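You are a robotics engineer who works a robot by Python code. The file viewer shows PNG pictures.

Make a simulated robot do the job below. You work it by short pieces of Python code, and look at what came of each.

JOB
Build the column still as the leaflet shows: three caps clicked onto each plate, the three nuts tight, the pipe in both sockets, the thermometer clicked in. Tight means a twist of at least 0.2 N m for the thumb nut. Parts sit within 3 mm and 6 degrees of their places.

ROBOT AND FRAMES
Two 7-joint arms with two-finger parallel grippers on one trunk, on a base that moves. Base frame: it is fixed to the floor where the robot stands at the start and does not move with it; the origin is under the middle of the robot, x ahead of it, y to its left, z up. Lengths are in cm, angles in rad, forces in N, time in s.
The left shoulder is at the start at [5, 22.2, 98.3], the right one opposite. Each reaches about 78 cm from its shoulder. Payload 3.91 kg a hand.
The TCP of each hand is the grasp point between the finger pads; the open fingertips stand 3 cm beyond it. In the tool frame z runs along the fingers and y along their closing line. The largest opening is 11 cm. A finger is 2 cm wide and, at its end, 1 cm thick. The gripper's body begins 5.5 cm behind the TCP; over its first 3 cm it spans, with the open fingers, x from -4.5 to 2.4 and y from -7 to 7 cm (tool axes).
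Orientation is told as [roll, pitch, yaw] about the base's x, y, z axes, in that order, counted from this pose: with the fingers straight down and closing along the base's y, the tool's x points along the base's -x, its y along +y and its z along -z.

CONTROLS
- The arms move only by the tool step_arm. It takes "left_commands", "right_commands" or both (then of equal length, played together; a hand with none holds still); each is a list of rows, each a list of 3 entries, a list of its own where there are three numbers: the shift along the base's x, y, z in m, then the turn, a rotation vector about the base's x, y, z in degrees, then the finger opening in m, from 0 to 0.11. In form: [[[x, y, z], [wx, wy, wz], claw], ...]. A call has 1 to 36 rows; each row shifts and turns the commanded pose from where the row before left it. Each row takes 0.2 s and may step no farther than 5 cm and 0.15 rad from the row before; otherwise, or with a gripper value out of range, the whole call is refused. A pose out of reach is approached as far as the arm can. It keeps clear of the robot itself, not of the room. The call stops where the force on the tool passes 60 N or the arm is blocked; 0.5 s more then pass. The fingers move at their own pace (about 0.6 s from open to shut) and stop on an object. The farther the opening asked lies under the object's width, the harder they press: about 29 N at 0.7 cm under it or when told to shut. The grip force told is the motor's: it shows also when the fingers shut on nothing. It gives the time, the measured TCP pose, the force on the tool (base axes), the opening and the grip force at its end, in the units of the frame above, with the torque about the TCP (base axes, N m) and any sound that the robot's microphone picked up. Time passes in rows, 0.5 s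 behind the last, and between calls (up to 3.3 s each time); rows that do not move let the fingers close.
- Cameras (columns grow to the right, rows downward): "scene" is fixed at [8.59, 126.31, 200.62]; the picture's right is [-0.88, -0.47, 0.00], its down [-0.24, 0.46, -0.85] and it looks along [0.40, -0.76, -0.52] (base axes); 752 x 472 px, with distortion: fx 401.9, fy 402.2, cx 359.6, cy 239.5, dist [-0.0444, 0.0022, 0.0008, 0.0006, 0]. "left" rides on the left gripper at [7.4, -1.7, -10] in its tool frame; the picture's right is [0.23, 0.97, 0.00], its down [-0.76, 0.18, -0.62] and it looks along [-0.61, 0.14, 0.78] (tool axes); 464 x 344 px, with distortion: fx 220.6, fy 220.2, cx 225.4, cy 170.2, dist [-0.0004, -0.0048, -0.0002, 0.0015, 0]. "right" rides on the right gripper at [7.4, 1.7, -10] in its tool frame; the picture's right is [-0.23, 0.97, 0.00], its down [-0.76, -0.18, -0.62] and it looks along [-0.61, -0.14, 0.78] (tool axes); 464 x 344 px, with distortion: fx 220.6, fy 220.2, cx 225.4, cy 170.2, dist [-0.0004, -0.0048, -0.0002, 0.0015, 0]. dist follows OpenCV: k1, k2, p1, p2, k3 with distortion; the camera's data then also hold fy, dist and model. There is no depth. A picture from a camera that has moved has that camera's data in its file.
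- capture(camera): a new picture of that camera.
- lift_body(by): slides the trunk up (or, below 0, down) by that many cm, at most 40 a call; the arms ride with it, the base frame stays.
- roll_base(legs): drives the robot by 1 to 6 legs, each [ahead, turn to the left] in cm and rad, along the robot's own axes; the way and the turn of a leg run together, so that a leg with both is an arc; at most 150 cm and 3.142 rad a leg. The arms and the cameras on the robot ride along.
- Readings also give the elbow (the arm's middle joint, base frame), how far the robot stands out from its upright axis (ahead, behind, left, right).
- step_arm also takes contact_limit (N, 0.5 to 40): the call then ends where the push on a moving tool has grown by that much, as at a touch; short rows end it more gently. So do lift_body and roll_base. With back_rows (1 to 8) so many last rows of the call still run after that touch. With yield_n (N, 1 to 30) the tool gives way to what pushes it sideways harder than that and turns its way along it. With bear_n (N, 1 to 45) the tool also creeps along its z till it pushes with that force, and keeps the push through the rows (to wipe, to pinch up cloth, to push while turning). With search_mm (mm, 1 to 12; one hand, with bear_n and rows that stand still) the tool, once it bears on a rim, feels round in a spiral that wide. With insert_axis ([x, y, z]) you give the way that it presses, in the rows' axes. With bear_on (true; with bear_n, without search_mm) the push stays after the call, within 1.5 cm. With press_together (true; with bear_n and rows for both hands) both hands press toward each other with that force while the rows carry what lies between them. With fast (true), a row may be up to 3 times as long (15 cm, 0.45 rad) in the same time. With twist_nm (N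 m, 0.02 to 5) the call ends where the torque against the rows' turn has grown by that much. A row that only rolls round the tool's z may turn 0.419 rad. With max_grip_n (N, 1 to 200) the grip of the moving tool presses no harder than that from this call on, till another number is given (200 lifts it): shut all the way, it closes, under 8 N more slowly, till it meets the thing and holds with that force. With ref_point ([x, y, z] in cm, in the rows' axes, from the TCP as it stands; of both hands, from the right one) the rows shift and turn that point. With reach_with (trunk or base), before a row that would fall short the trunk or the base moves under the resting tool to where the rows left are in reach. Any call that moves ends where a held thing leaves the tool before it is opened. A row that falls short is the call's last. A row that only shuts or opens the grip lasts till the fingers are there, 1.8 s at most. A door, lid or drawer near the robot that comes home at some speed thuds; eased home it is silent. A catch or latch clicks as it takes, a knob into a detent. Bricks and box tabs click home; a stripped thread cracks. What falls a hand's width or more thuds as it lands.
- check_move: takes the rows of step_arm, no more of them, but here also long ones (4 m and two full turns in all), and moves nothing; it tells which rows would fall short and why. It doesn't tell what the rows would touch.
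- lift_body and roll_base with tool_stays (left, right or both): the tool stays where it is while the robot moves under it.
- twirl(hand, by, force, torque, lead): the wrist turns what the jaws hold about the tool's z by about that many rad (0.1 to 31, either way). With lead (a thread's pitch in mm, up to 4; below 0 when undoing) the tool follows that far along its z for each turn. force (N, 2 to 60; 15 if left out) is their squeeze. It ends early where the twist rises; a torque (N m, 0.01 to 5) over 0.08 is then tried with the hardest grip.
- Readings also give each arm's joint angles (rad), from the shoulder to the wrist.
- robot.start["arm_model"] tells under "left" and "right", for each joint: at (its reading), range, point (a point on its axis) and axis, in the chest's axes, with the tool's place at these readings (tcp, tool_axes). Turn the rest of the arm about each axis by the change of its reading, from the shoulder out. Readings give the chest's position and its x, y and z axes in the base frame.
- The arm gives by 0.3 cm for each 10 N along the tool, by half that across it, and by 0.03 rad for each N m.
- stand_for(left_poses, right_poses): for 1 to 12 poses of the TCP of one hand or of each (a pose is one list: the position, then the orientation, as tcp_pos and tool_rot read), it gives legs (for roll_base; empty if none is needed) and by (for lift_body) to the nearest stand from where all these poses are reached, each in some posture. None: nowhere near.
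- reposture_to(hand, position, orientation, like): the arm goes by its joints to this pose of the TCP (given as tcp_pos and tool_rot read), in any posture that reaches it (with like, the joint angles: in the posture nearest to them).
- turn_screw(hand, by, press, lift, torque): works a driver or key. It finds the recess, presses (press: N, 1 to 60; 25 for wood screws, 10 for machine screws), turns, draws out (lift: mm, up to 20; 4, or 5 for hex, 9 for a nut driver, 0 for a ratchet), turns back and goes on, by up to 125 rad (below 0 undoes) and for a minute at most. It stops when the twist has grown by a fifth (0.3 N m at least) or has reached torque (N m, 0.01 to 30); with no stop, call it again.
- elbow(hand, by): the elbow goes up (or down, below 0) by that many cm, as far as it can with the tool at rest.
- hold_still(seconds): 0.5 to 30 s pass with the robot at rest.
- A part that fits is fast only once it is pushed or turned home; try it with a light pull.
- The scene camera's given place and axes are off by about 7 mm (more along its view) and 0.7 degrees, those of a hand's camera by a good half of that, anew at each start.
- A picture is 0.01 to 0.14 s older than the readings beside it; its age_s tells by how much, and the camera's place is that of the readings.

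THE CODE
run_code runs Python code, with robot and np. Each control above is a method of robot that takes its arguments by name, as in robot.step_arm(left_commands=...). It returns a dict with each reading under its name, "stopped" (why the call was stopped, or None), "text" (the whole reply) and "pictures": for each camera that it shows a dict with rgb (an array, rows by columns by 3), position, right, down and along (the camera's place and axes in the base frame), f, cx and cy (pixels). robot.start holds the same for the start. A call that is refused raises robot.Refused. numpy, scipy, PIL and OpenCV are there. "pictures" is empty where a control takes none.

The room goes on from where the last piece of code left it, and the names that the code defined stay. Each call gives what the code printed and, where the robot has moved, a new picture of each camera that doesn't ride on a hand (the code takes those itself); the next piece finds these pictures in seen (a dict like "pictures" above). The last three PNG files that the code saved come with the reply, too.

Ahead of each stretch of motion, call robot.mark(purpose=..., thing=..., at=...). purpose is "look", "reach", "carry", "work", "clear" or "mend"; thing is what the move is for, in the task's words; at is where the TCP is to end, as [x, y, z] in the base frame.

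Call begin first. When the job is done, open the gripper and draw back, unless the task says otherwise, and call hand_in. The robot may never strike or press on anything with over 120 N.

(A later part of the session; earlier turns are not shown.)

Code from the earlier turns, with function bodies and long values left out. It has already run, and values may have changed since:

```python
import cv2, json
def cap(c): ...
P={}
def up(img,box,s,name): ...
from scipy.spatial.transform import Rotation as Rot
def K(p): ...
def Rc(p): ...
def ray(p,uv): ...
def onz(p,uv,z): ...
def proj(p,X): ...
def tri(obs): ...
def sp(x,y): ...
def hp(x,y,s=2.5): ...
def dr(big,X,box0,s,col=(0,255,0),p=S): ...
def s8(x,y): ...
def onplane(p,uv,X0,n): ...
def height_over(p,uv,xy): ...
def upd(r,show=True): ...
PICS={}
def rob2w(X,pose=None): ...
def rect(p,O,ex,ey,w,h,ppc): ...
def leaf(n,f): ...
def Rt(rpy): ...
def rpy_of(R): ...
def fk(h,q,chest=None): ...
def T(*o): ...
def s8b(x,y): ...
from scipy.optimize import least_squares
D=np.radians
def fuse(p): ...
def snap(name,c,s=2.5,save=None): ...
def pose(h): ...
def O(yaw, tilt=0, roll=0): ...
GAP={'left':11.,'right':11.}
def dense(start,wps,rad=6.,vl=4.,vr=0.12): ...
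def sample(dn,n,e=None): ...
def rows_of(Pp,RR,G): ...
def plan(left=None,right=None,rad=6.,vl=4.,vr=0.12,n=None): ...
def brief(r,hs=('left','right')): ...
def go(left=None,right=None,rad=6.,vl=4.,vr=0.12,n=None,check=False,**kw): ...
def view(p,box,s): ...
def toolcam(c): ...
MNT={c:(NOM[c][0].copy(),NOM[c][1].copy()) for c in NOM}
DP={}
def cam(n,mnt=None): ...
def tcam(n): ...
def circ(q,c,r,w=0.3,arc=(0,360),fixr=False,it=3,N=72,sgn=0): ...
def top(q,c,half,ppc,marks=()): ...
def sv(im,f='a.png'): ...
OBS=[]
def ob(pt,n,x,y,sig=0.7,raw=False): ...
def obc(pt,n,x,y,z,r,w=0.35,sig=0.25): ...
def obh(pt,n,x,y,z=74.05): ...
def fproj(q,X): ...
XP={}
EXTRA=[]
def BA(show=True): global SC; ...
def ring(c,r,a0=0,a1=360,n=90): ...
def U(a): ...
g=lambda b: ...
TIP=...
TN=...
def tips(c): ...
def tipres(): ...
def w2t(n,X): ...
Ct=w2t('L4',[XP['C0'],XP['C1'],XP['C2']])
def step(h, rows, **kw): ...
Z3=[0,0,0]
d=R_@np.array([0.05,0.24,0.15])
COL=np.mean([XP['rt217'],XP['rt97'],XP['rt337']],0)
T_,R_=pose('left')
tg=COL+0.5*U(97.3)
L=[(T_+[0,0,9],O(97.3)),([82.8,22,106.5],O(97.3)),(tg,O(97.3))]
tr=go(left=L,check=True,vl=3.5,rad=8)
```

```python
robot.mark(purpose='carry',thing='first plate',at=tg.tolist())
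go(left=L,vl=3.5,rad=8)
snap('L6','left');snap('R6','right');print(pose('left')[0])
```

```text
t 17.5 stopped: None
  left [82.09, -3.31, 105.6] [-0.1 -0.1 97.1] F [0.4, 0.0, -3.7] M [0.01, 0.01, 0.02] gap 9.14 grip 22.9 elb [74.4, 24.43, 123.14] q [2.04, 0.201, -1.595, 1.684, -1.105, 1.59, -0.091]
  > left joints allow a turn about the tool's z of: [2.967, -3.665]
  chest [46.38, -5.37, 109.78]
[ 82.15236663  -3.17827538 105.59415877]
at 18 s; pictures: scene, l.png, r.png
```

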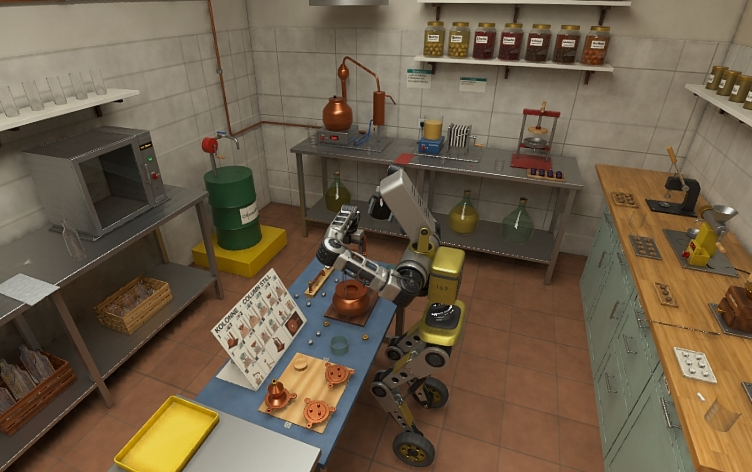

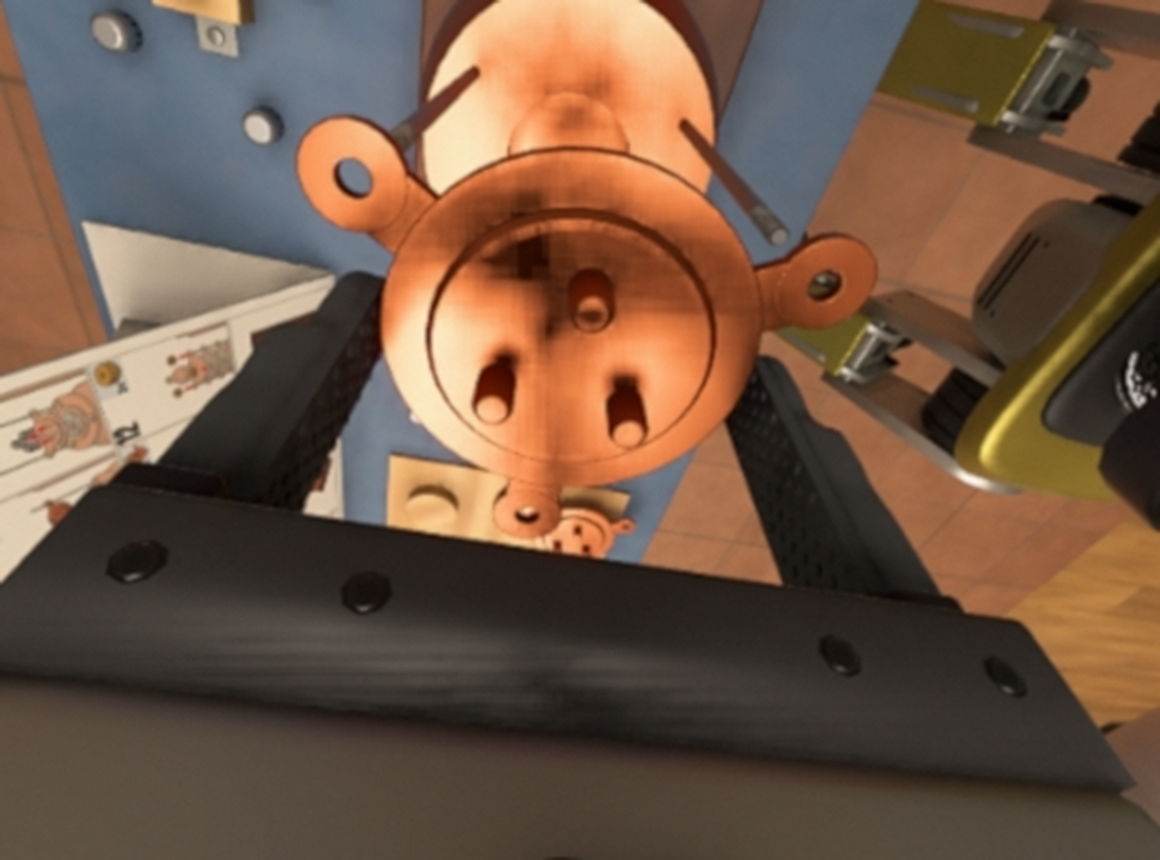

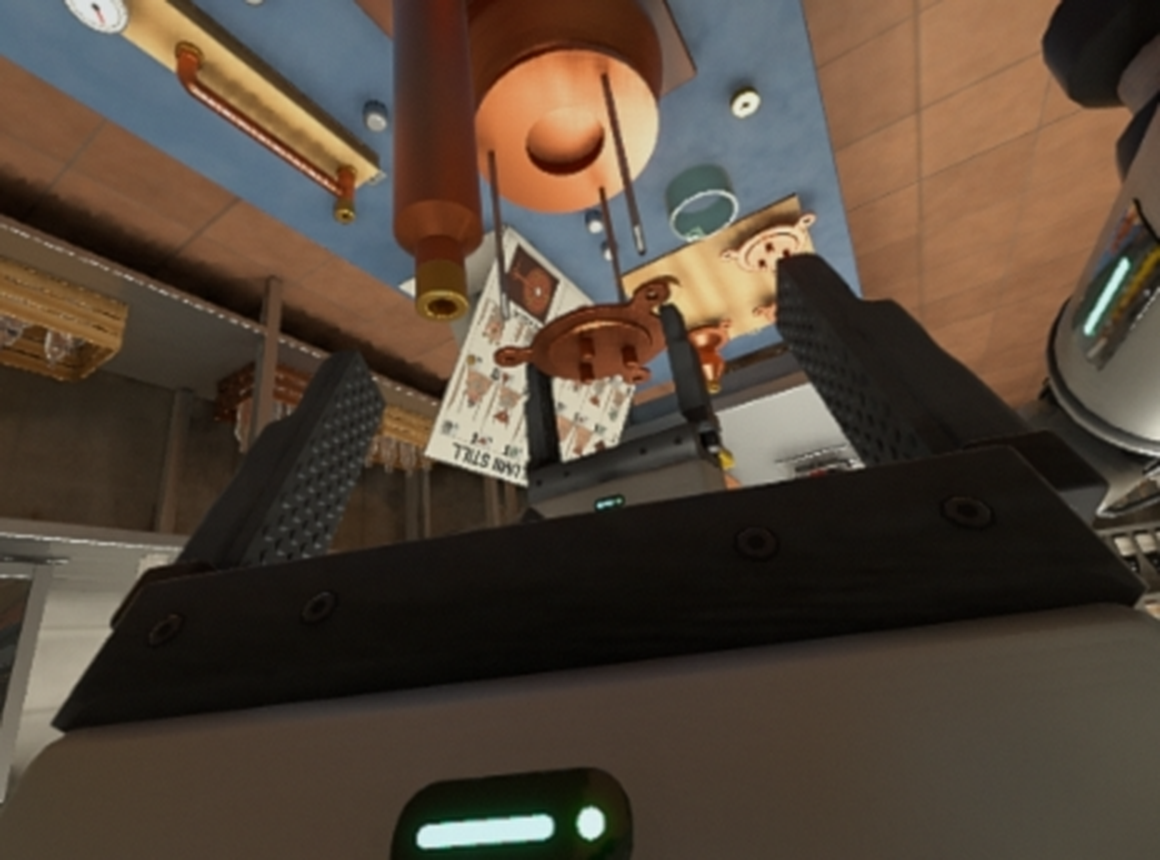

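```python
def crops(items,half=10,s=14,f='a.png',gam=0.8,ncol=4):
    tiles=[]
    for n,uv,*rest in items:
        p=PICS[n];x0,y0=int(round(uv[0]))-half,int(round(uv[1]))-half
        b=view(p,(x0,y0,x0+2*half+1,y0+2*half+1),s);b=(255*(b/255.)**gam).astype(np.uint8)
        c=((np.array(uv)-[x0,y0]+0.5)*s).round().astype(int)
        for d in((1,0),(0,1),(-1,0),(0,-1)): cv2.line(b,tuple((c+np.array(d)*4).tolist()),tuple((c+np.array(d)*12).tolist()),(0,255,0),1)
        for k in range(-half,half+1):
            m=8 if k%5==0 else 3
            cv2.line(b,(int(c[0]+k*s),0),(int(c[0]+k*s),m),(255,255,0),1);cv2.line(b,(0,int(c[1]+k*s)),(m,int(c[1]+k*s)),(255,255,0),1)
        cv2.putText(b,f"{n} {rest[0] if rest else ''} {uv[0]:.1f},{uv[1]:.1f}",(12,b.shape[0]-6),0,0.45,(255,255,255),1,cv2.LINE_AA);tiles.append(b)
    while len(tiles)%ncol: tiles.append(tiles[0]*0)
    sv(np.vstack([np.hstack(tiles[i:i+ncol]) for i in range(0,len(tiles),ncol)]),f)
it=[('L6',proj(cam('L6'),XP[k])[0],k) for k in('rb217','rb337','rt217','rt337')]
it+=[('R3',proj(cam('R3'),XP[k])[0],k) for k in('rb217','rb337','rb97','rt217','rt337','rt97')]
it+=[('L2',proj(cam('L2'),XP[k])[0],k) for k in('rt97','rt337')]
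it+=[('R2',proj(cam('R2'),XP[k])[0],k) for k in('rt97','rt337')]
it+=[('L1',proj(cam('L1'),XP[k])[0],k) for k in('rt97','rt217')]
crops(it)
sv(view(PICS['R6'],(185,80,305,215),8),'b.png')
```

```text
at 18 s; pictures: a.png, b.png
```

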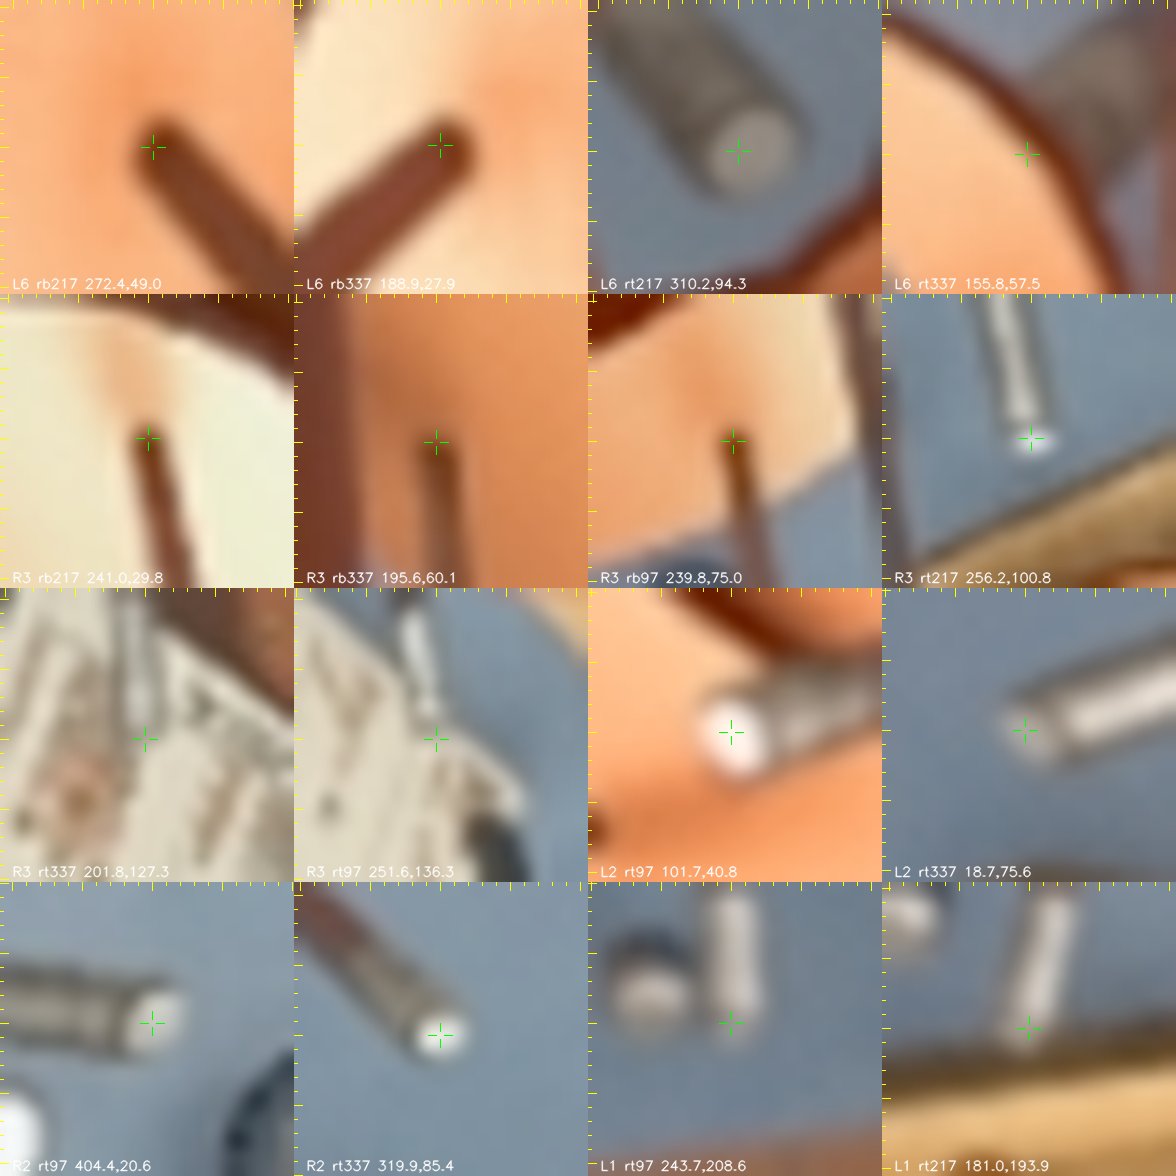

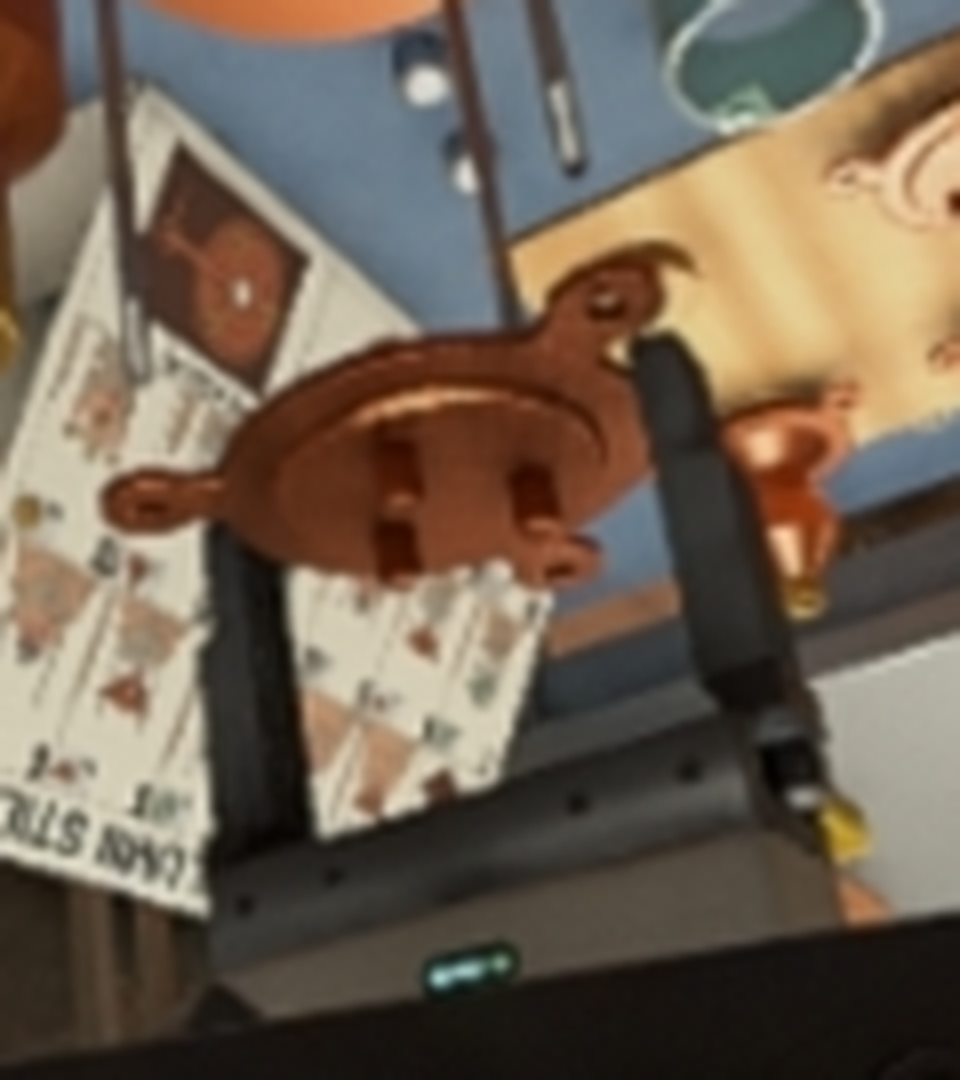

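```python
def setob(pt,n,uv,sig=0.3):
    OBS[:]=[o for o in OBS if not(o[0]==pt and o[1]==n)];OBS.append((pt,n,np.array(uv,float),sig))
for pt,n,uv in[('rb217','L6',(273.1,49.05)),('rb337','L6',(189.2,28.25)),('rt217','L6',(311.25,94.45)),('rb217','R3',(241.05,30.0)),('rb337','R3',(195.75,60.45)),('rb97','R3',(240,75.15)),('rt217','R3',(256.2,101.0)),
  ('rt97','L2',(101.9,41.0)),('rt337','L2',(18.85,75.8)),('rt97','R2',(404.55,20.45)),('rt337','R2',(319.9,85.4)),('rt97','L1',(244,208.6)),('rt217','L1',(180.8,194.1)),
  ('rb217','R6',(241.15,30.0)),('rb337','R6',(195.85,60.45)),('rb97','R6',(240.1,75.15)),('rt217','R6',(256.2,101.0))]: setob(pt,n,uv)
def tri3(ks):
    X=np.array([XP[k] for k in ks]);c=X.mean(0);r=np.linalg.norm((X-c)[:,:2],axis=1);return X,c,r
def rodres():
    X,c,r=tri3(['rt97','rt217','rt337']);Y,cb,rb=tri3(['rb97','rb217','rb337']);r2=tri3(['C0','C1','C2']);r3=tri3(['A0','A1','A2'])
    return np.r_[(X-Y)[:,:2].ravel()/0.02,(X[:,2]-c[2])/0.01,(Y[:,2]-cb[2])/0.01,(r-r.mean())/0.01,(r2[2]-r.mean())/0.02,(r2[0][:,2]-r2[1][2])/0.03,(r3[2]-r.mean())/0.04,(r3[0][:,2]-r2[1][2])/0.08]
EXTRA[:]=[tipres,rodres]
BA(show=('r','cond','C'))
X,COL,r=tri3(['rt97','rt217','rt337']);RL=r.mean();ANG=np.mean([(np.degrees(np.arctan2(*(x-COL)[1::-1]))-a+180)%360-180 for x,a in zip(X,(0,120,240))]);print('COL',COL,RL,ANG)
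def plate_in_tool(n,guess=(0.5,0,2.25,0),show=None):
    # holes' mid-plane in the tool frame; lug 0 points along tool -x
    q=tcam(n);x=np.array(guess,float)
    def holes(x): return np.array([[x[0]+RL*np.cos(D(180+x[3]+a)),x[1]+RL*np.sin(D(180+x[3]+a)),x[2]] for a in(0,120,240)])
    for it in range(2):
        fs=[circ(q,h,0.38,0.22 if it==0 else 0.15) for h in holes(x)];uv=np.array([f[3] for f in fs])
        s=least_squares(lambda x:(proj(q,holes(x))-uv).ravel(),x);x=s.x
    print('plate in tool',x.round(3),'res px',s.fun.round(2),'r',[round(f[1],2) for f in fs])
    return x,holes(x)
for n in('L5','L6'): pt,H=plate_in_tool(n)
print('rods in tool',w2t('L6',X).round(3),w2t('L6',COL).round(3),'holes',H.round(3))
print(DP['L6'])
def t2w(n,X):
    p=PICS[n];d=DP.get(n,np.zeros(6));Rr=Rot.from_rotvec(d[3:]).as_matrix()@p['R'];return np.array(X)@Rr.T+p['T']+d[:3]
Hw=t2w('L6',H);print('holes w',Hw.round(3),'delta',(X[:,None]-Hw[None]).round(2)[[0,0,0,1,1,1,2,2,2],[0,1,2]*3])
crops([('R6',proj(cam('R6'),h+[0,0,0.2])[0]) for h in Hw]+[('R6',proj(cam('R6'),XP['rt217'])[0])]+[('L6',proj(cam('L6'),h)[0]) for h in Hw])
```

```text
left [-0.106  0.004  0.373] [ 0.18 -0.04  0.42] sd [0.048 0.036 0.067] [0.06 0.08 0.07]
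right [-0.125 -0.158 -0.224] [-0.5  -0.1  -0.33] sd [0.059 0.045 0.07 ] [0.07 0.11 0.09] chi2 90.1 dof 179
  big A0 L1 [0.95 1.47]
  big D0 L1 [1.01 0.18]
  big C2 L4 [0.3  0.73]
C2 [78.62 33.44 74.5 ] [0.04 0.05 0.09]
C1 [82.66 43.04 74.53] [0.05 0.05 0.09]
C0 [88.93 34.75 74.52] [0.04 0.05 0.09]
rb217 [77.5  -7.18 84.38] [0.04 0.04 0.1 ]
rb97 [81.48  2.44 84.38] [0.04 0.04 0.1 ]
rb337 [87.82 -5.82 84.38] [0.04 0.05 0.1 ]
rt217 [ 77.5   -7.17 100.23] [0.04 0.04 0.07]
rt337 [ 87.81  -5.82 100.23] [0.04 0.04 0.07]
cond [ 84.18 -18.42 107.91] [0.04 0.05 0.07]
rt97 [ 81.48   2.44 100.23] [0.04 0.04 0.07]
COL [ 82.26288269  -3.51955302 100.23212333] 6.006986486834496 97.49353530392266
plate in tool [ 0.422 -0.05   2.21  -0.339] res px [ 0.39 -0.66 -0.37  0.01  0.13  0.47] r [np.float64(0.37), np.float64(0.38), np.float64(0.28)]
plate in tool [ 0.414 -0.033  2.162  0.053] res px [ 0.07 -0.18 -0.09  0.02  0.05  0.11] r [np.float64(0.37), np.float64(0.39), np.float64(0.37)]
rods in tool [[-5.66  -0.029  5.354]
 [ 3.382  5.111  5.345]
 [ 3.316 -5.294  5.345]] [ 0.346 -0.071  5.348] holes [[-5.593 -0.038  2.162]
 [ 3.422 -5.232  2.162]
 [ 3.413  5.172  2.162]]
[-1.67988723e-03 -1.25341061e-02 -1.36995121e-02  7.27812014e-06
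  2.81408218e-05 -8.55528222e-05]
holes w [[ 81.495   2.366 103.425]
 [ 87.766  -5.936 103.415]
 [ 77.44   -7.215 103.415]] delta [[ -0.02   0.07  -3.19]
 [ -6.29   8.37  -3.18]
 [  4.04   9.65  -3.18]
 [ -4.    -9.54  -3.19]
 [-10.27  -1.24  -3.18]
 [  0.06   0.04  -3.18]
 [  6.32  -8.19  -3.19]
 [  0.05   0.12  -3.18]
 [ 10.37   1.4   -3.18]]
at 18 s; pictures: a.png
```

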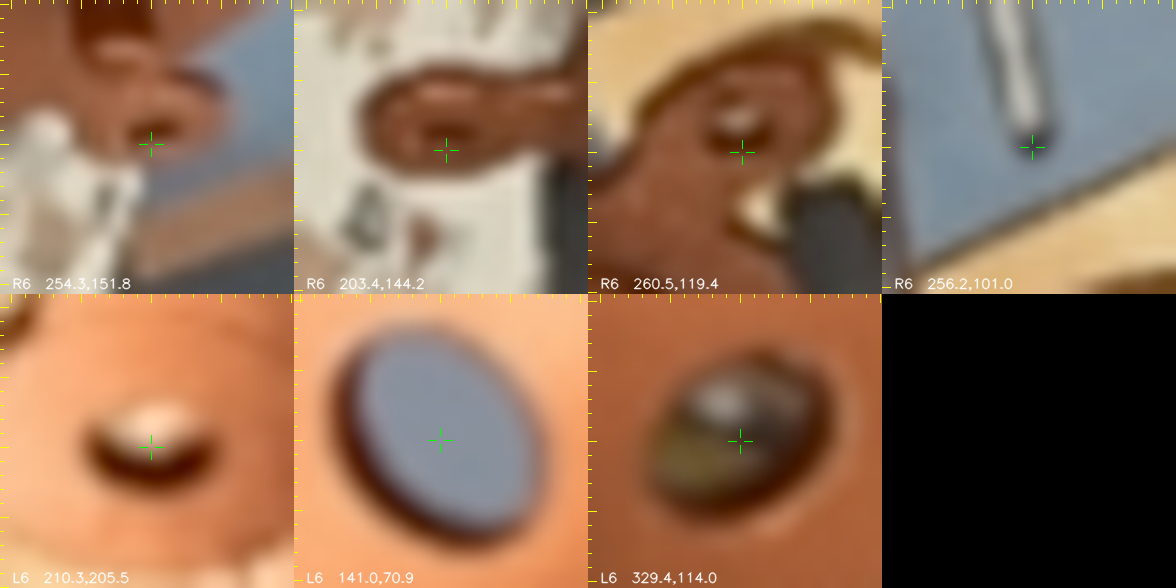

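```python
def rel(h,d,dyaw=0,n=None,gap=None,rv=None,vl=1.0,**kw):
    d=np.array(d,float);n=n or max(2,int(np.ceil(np.linalg.norm(d)/vl))+1)
    w=np.minimum(1,np.minimum(np.arange(1,n+1),np.arange(n,0,-1))/2.);w/=w.sum();rv=np.array([0,0,dyaw] if rv is None else rv,float)
    g0=GAP[h];g1=g0 if gap is None else gap
    return step(h,[(d*a,rv*a,g0+(g1-g0)*c) for a,c in zip(w,np.cumsum(w))],**kw)
robot.mark(purpose='carry',thing='first plate',at=[82.2,-3.1,103.2])
rel('left',[0.03,0.08,-2.3],0.45)
snap('L7','left');snap('R7','right',save=False);print(pose('left')[0])
pt,H=plate_in_tool('L7')
Hw=t2w('L7',H);print(Hw.round(2))
crops([('L7',proj(cam('L7'),XP[k])[0],k) for k in('rb217','rb337','rt217','rt337')]+[('R7',proj(cam('R7'),h)[0]) for h in Hw]+[('R7',proj(cam('R7'),XP['rb217'])[0])])
```

```text
t 19.1 stopped: None
  left [82.05, -3.11, 103.38] [ 0.   0.1 97.6] F [-0.5, -0.4, -3.7] M [-0.01, 0.0, 0.0] gap 9.14 grip 23.5 elb [74.79, 24.74, 122.44] q [2.005, 0.211, -1.625, 1.726, -1.145, 1.546, -0.066]
  > left joints allow a turn about the tool's z of: [2.967, -3.665]
  chest [46.39, -5.36, 109.78]
[ 82.07491782  -3.02848536 103.34698839]
plate in tool [ 0.413 -0.033  2.167  0.041] res px [ 0.06 -0.17 -0.08  0.02  0.05  0.09] r [np.float64(0.38), np.float64(0.39), np.float64(0.37)]
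[[ 81.37   2.52 101.18]
 [ 87.71  -5.73 101.18]
 [ 77.4   -7.09 101.18]]
at 19 s; pictures: scene, l.png, a.png
```

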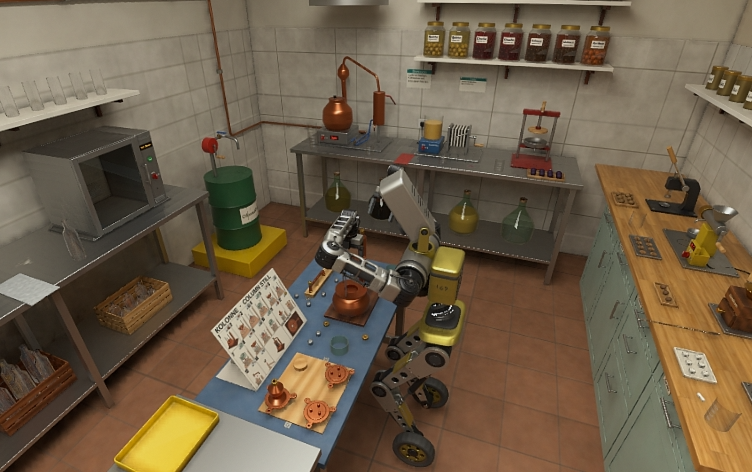

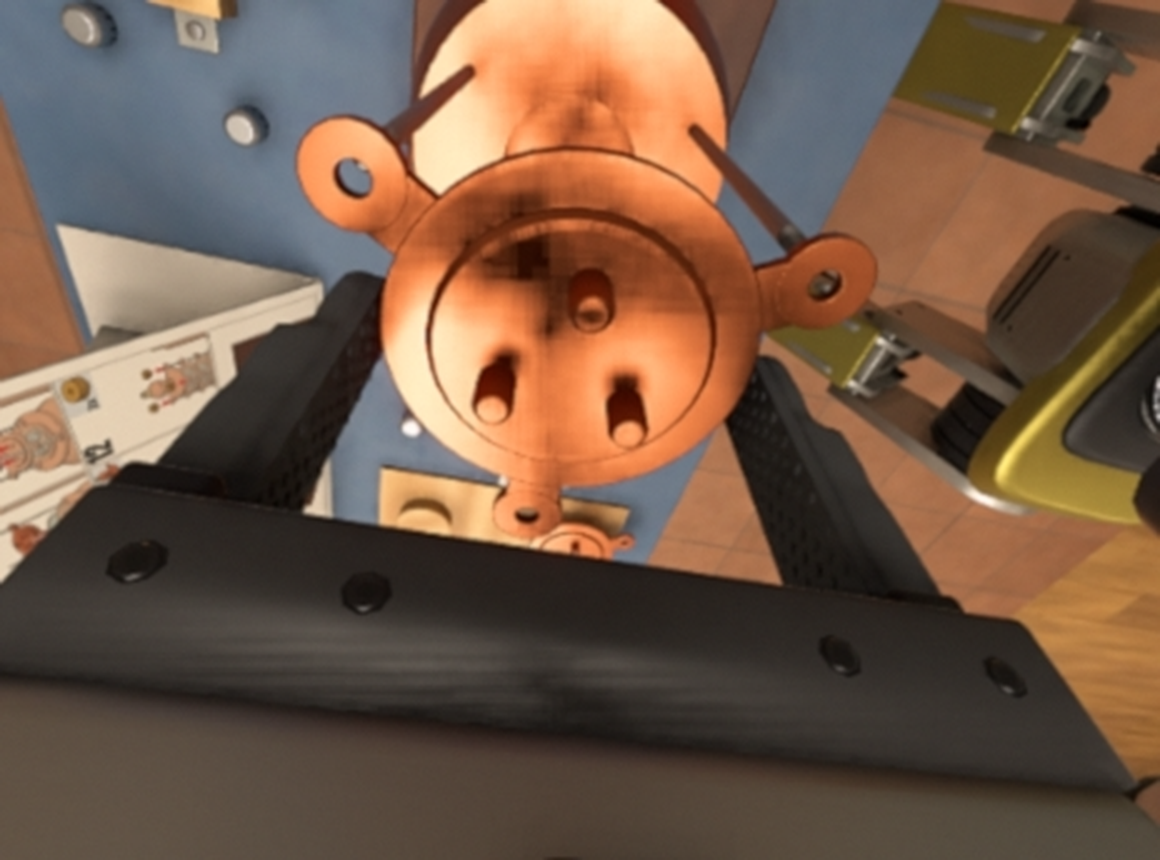

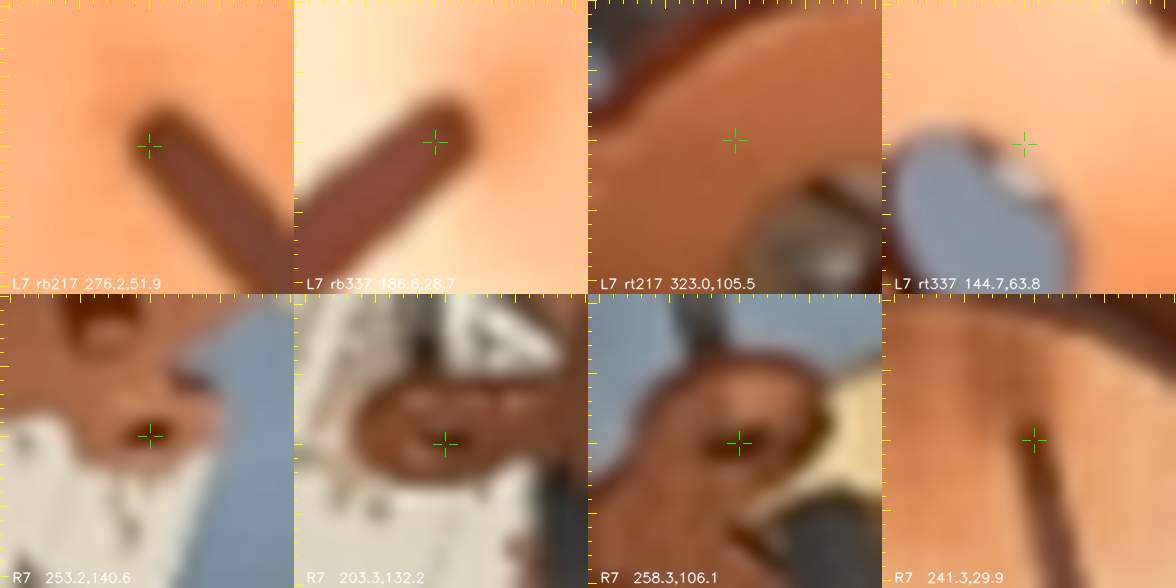

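```python
robot.mark(purpose='carry',thing='first plate',at=[82.2,-3.1,95.6])
rel('left',[0,0,-7.7],vl=0.55,contact_limit=5)
snap('L8','left');snap('R8','right',save=False);print(pose('left')[0])
sv(view(PICS['R8'],(175,30,305,190),6.5),'b.png')
```

```text
t 21.1 stopped: stopped in row 7 (left hand): the force on the tool changed by as much as was asked; the commanded pose now lies on the row's line, as far along as the tool got
  left [82.22, -3.07, 100.84] [-0.1  0.1 97.6] F [0.3, -0.2, -2.5] M [0.0, -0.05, -0.04] gap 9.14 grip 23.9 elb [74.99, 24.98, 121.16] q [1.967, 0.211, -1.656, 1.756, -1.19, 1.504, -0.049]
  > left joints allow a turn about the tool's z of: [2.967, -3.665]
  > stopped in row 7 (left hand): the force on the tool changed by as much as was asked; the commanded pose now lies on the row's line, as far along as the tool got
  chest [46.38, -5.36, 109.77]
[ 82.21078295  -2.9773484  100.90623983]
at 21 s; pictures: scene, l.png, b.png
```

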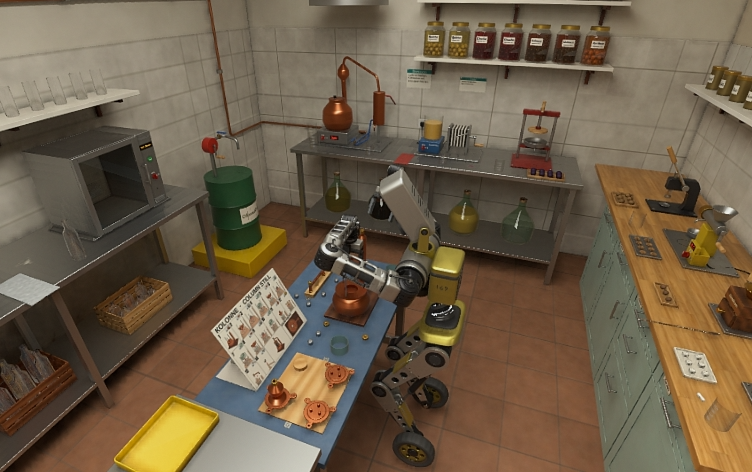

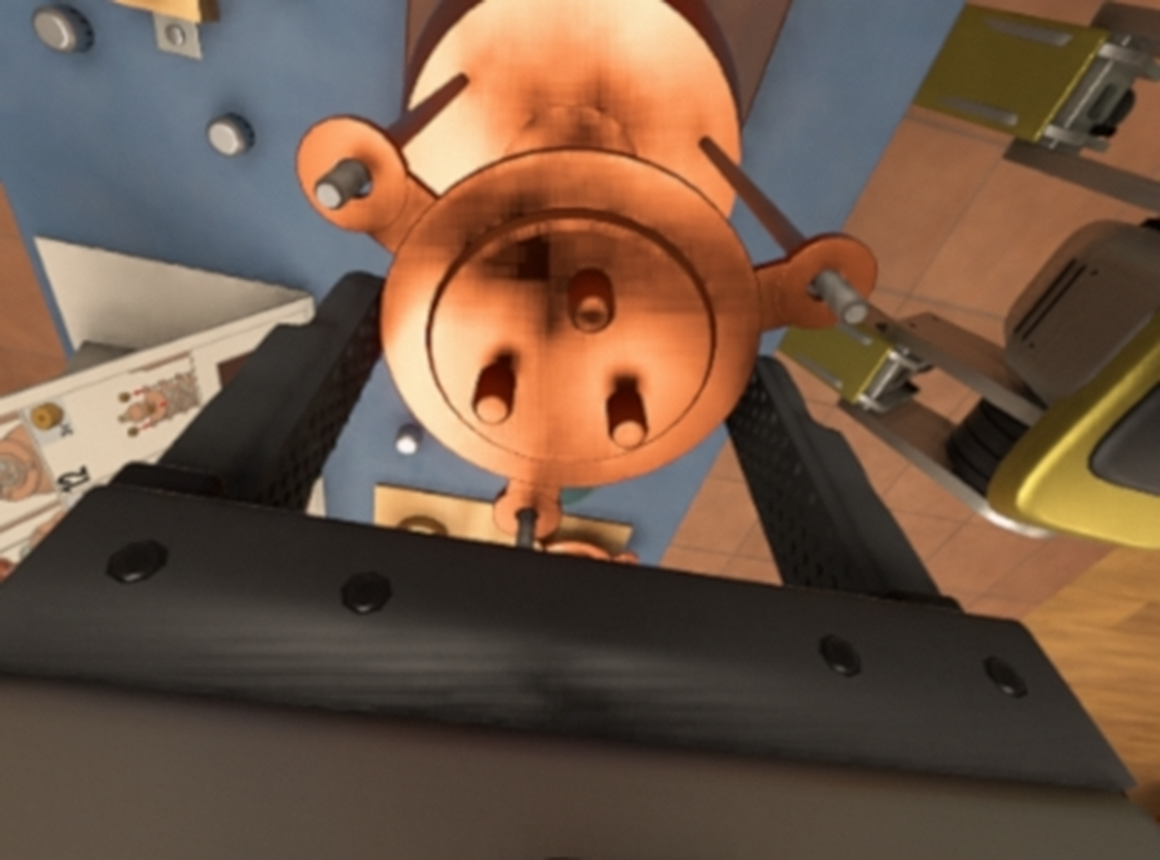

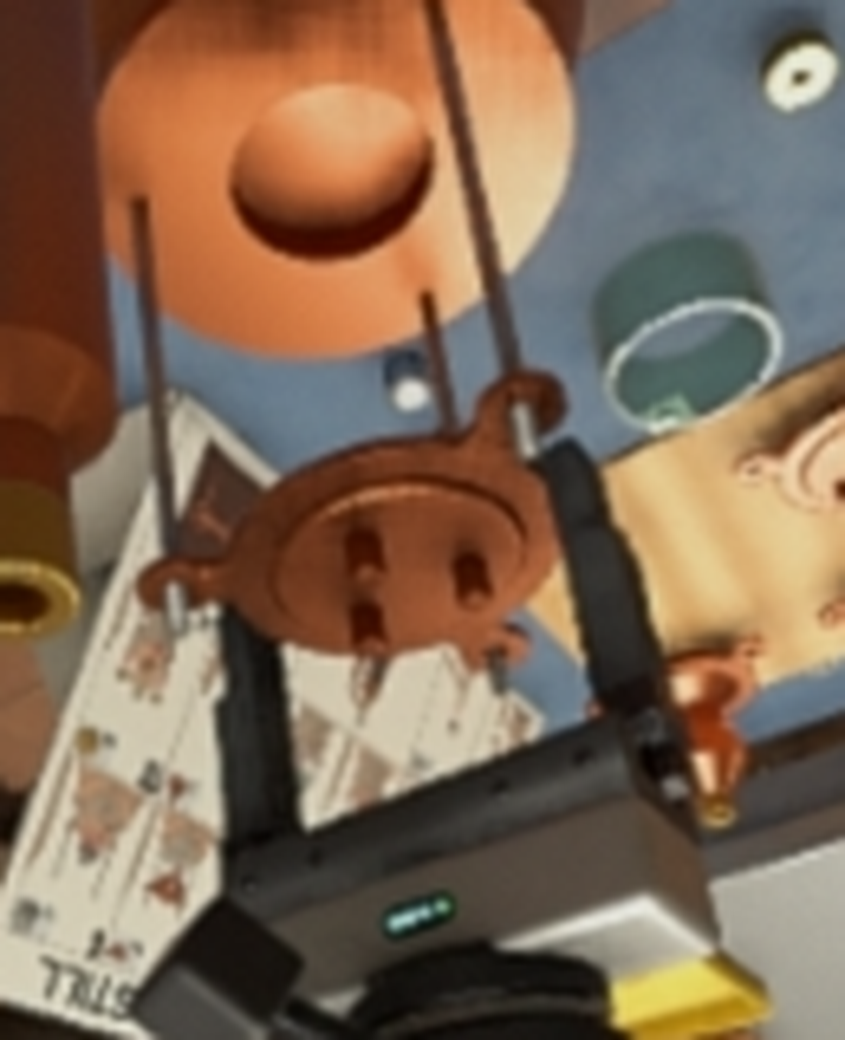

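```python
pt,H=None,H
q=tcam('L8');Xt=w2t('L8',[XP['rt97'],XP['rt217'],XP['rt337']]);print(Xt.round(2))
for k,x in zip(('rt217','rt337'),Xt[1:]):
    c,r,e,uv=circ(q,x,0.27,0.16);print(k,c.round(3),r,e,uv);setob(k,'L8',uv,0.3)
print(H.round(3))
crops([('L8',proj(cam('L8'),XP[k])[0],k) for k in('rb217','rb337','rt217','rt337')]+[('L8',proj(q,h)[0]) for h in H])
```

```text
[[-5.46  0.02  0.67]
 [ 3.54  5.23  0.67]
 [ 3.55 -5.18  0.68]]
rt217 [3.486 5.234 0.673] 0.20210318280507497 0.0032512905002931806 [341.81831616 125.2462919 ]
rt337 [ 3.505 -5.237  0.682] 0.19846463680304047 0.003976704810248184 [130.83268101  77.89352546]
[[-5.594 -0.038  2.167]
 [ 3.42  -5.233  2.167]
 [ 3.413  5.171  2.167]]
at 21 s; pictures: a.png
```

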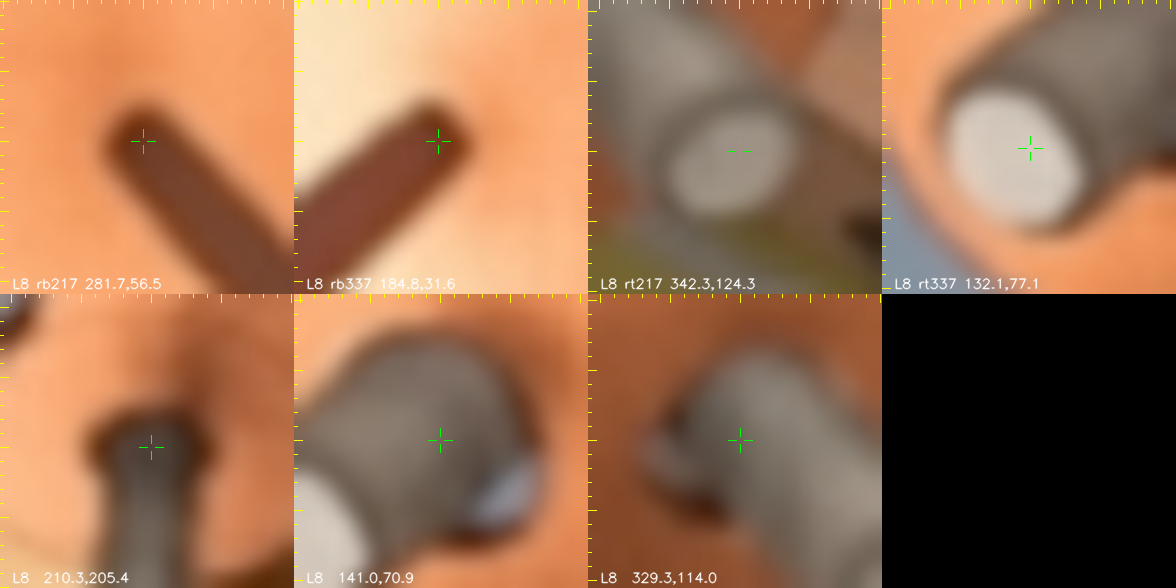

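```python
robot.mark(purpose='carry',thing='first plate',at=[82.2,-3.1,93.5])
rows=[([-0.02,-0.10,-0.2],Z3,8.3)]+[([0,0,-0.5],Z3,8.3)]*14
step('left',rows,contact_limit=7)
snap('L9','left');snap('R9','right',save=False);print(pose('left')[0])
sv(view(PICS['R9'],(165,20,305,190),6),'b.png')
```

```text
t 22.1 stopped: stopped in row 3 (left hand): the force on the tool changed by as much as was asked; the commanded pose now lies on the row's line, as far along as the tool got
  left [82.07, -3.16, 100.84] [-0.1  0.1 97.7] F [1.7, 0.0, -4.1] M [0.01, -0.05, 0.04] gap 9.14 grip 23.2 elb [75.28, 24.82, 121.03] q [1.965, 0.208, -1.655, 1.758, -1.192, 1.503, -0.042]
  > left joints allow a turn about the tool's z of: [2.967, -3.665]
  > stopped in row 3 (left hand): the force on the tool changed by as much as was asked; the commanded pose now lies on the row's line, as far along as the tool got
  chest [46.41, -5.36, 109.77]
[ 82.12630714  -3.08498029 100.76910906]
at 22 s; pictures: scene, l.png, b.png
```

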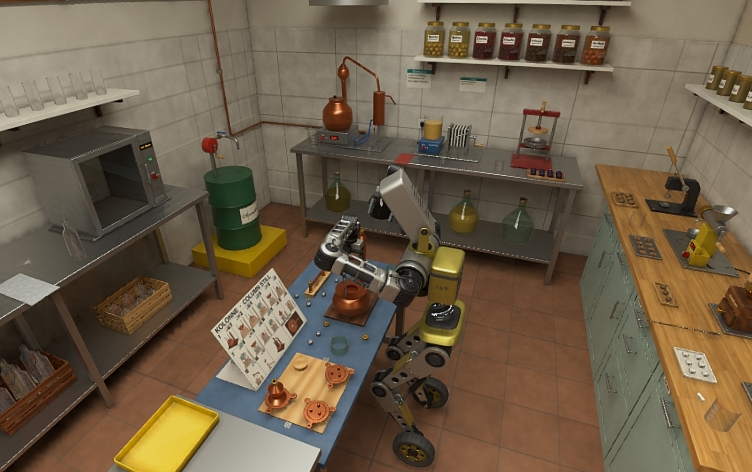

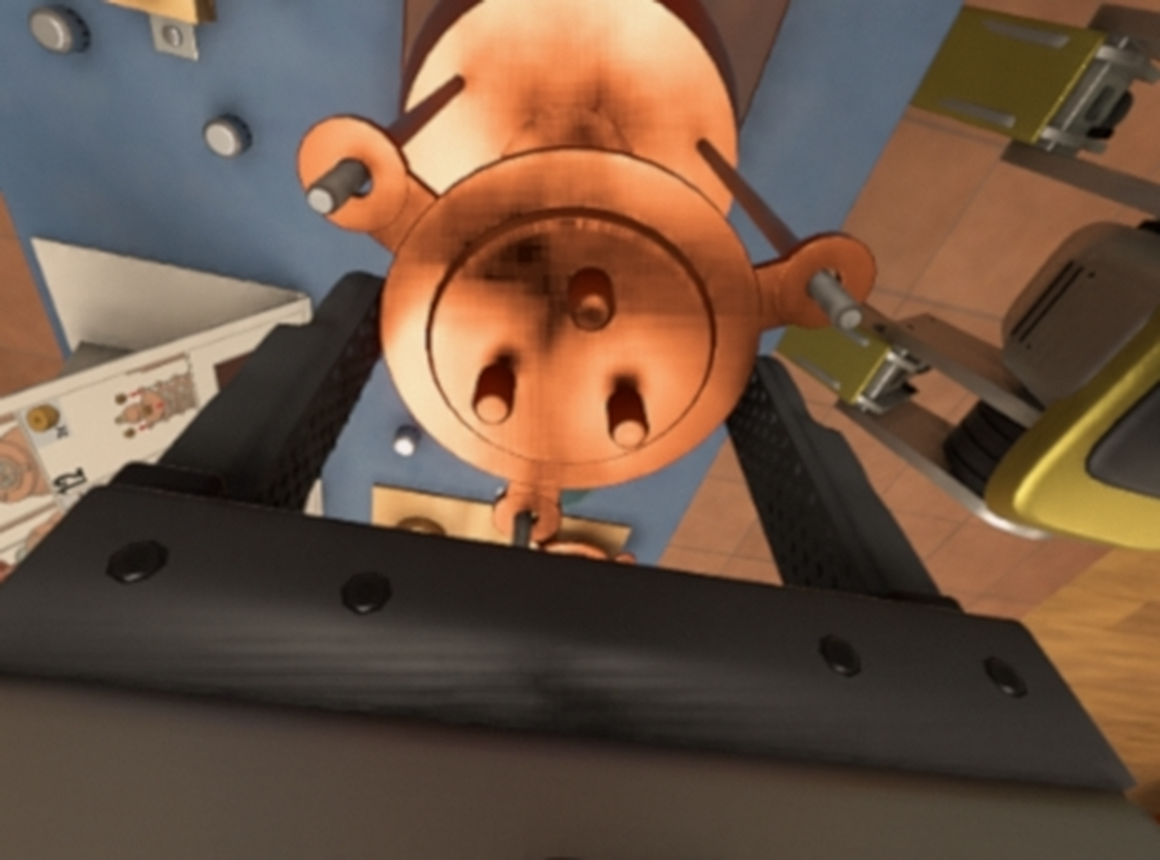

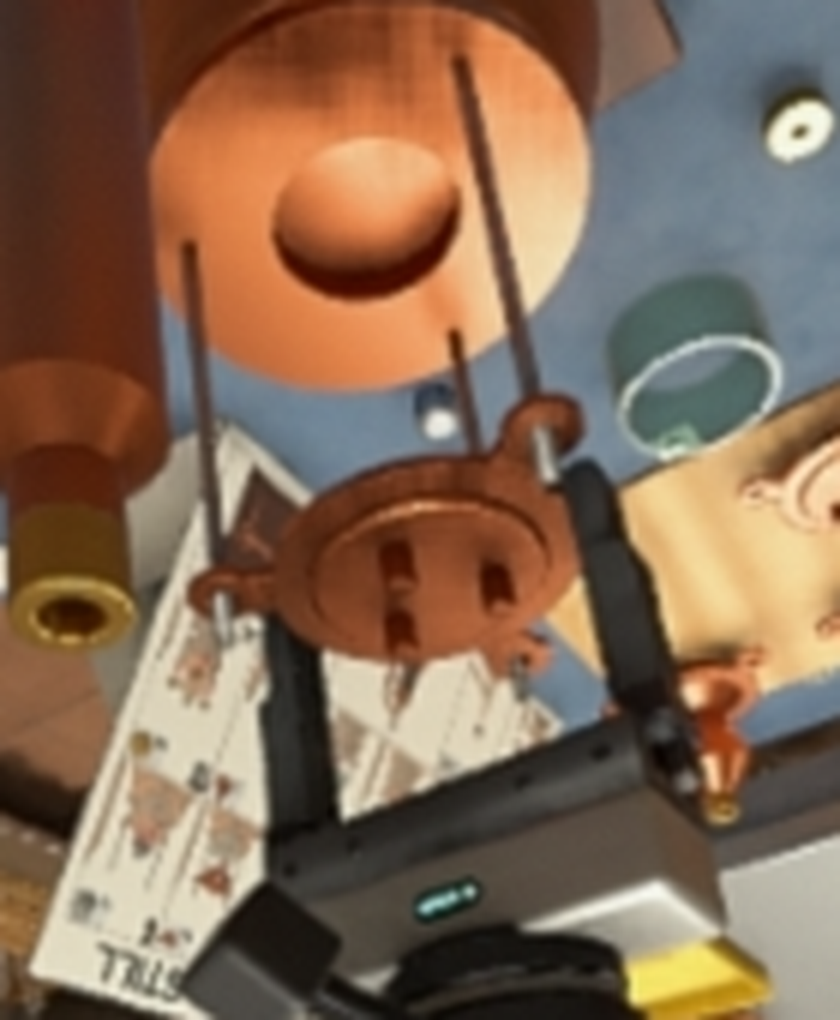

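```python
q=tcam('L9');Xt=w2t('L9',[XP['rt97'],XP['rt217'],XP['rt337']]);print(Xt.round(2))
def rodtops(n):
    q=tcam(n);Xt=w2t(n,[XP['rt217'],XP['rt337']]);f=np.array([circ(q,circ(q,x,0.22,0.18)[0],0.2,0.12)[0] for x in Xt])
    k=RL*np.sqrt(3)/np.linalg.norm(f[0]-f[1]);t=q['position'];f=t+(f-t)*k;print('rod tops in tool',f.round(3).tolist(),'mid',f.mean(0).round(3),'yaw',np.degrees(np.arctan2(f[1,0]-f[0,0],f[0,1]-f[1,1])).round(2));return f
for n in('L8','L9'): rodtops(n)
for n in('L7','L8','L9'):
    q=tcam(n);print(n,[circ(q,h,1.08,0.15,arc=a)[0].round(3) for h,a in zip(H,((100,260),(-170,50),(-50,170)))],circ(q,[0.41,-0.03,1.9],3.45,0.2)[:2])
print(H.round(3))
sv(np.vstack([np.hstack([view(PICS[n],b,9) for b in((115,35,175,95),(185,180,245,240),(295,80,355,140))]) for n in('L8','L9')]),'a.png')
sv(np.hstack([view(PICS['L6'],(265,40,325,110),10),view(PICS['L2'],(5,35,105,105),10)]),'b.png')
```

```text
[[-5.56 -0.09  0.54]
 [ 3.44  5.13  0.53]
 [ 3.47 -5.27  0.54]]
rod tops in tool [[3.51, 5.19, 0.608], [3.529, -5.215, 0.617]] mid [ 3.519 -0.012  0.612] yaw 0.11
rod tops in tool [[3.419, 5.086, 0.513], [3.445, -5.318, 0.522]] mid [ 3.432 -0.116  0.517] yaw 0.14
L7 [array([-5.708, -0.068,  2.167]), array([ 3.413, -5.223,  2.167]), array([3.449, 5.2  , 2.167])] (array([ 0.36473796, -0.07870948,  1.9       ]), np.float64(3.4074906785881947))
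L8 [array([-5.738, -0.066,  2.167]), array([ 3.413, -5.225,  2.167]), array([3.428, 5.19 , 2.167])] (array([ 0.36746217, -0.07821986,  1.9       ]), np.float64(3.4062501546303614))
L9 [array([-5.848, -0.044,  2.167]), array([ 3.425, -5.203,  2.167]), array([3.435, 5.155, 2.167])] (array([ 0.37847598, -0.09354104,  1.9       ]), np.float64(3.4164432860099008))
[[-5.594 -0.038  2.167]
 [ 3.42  -5.233  2.167]
 [ 3.413  5.171  2.167]]
at 22 s; pictures: a.png, b.png
```

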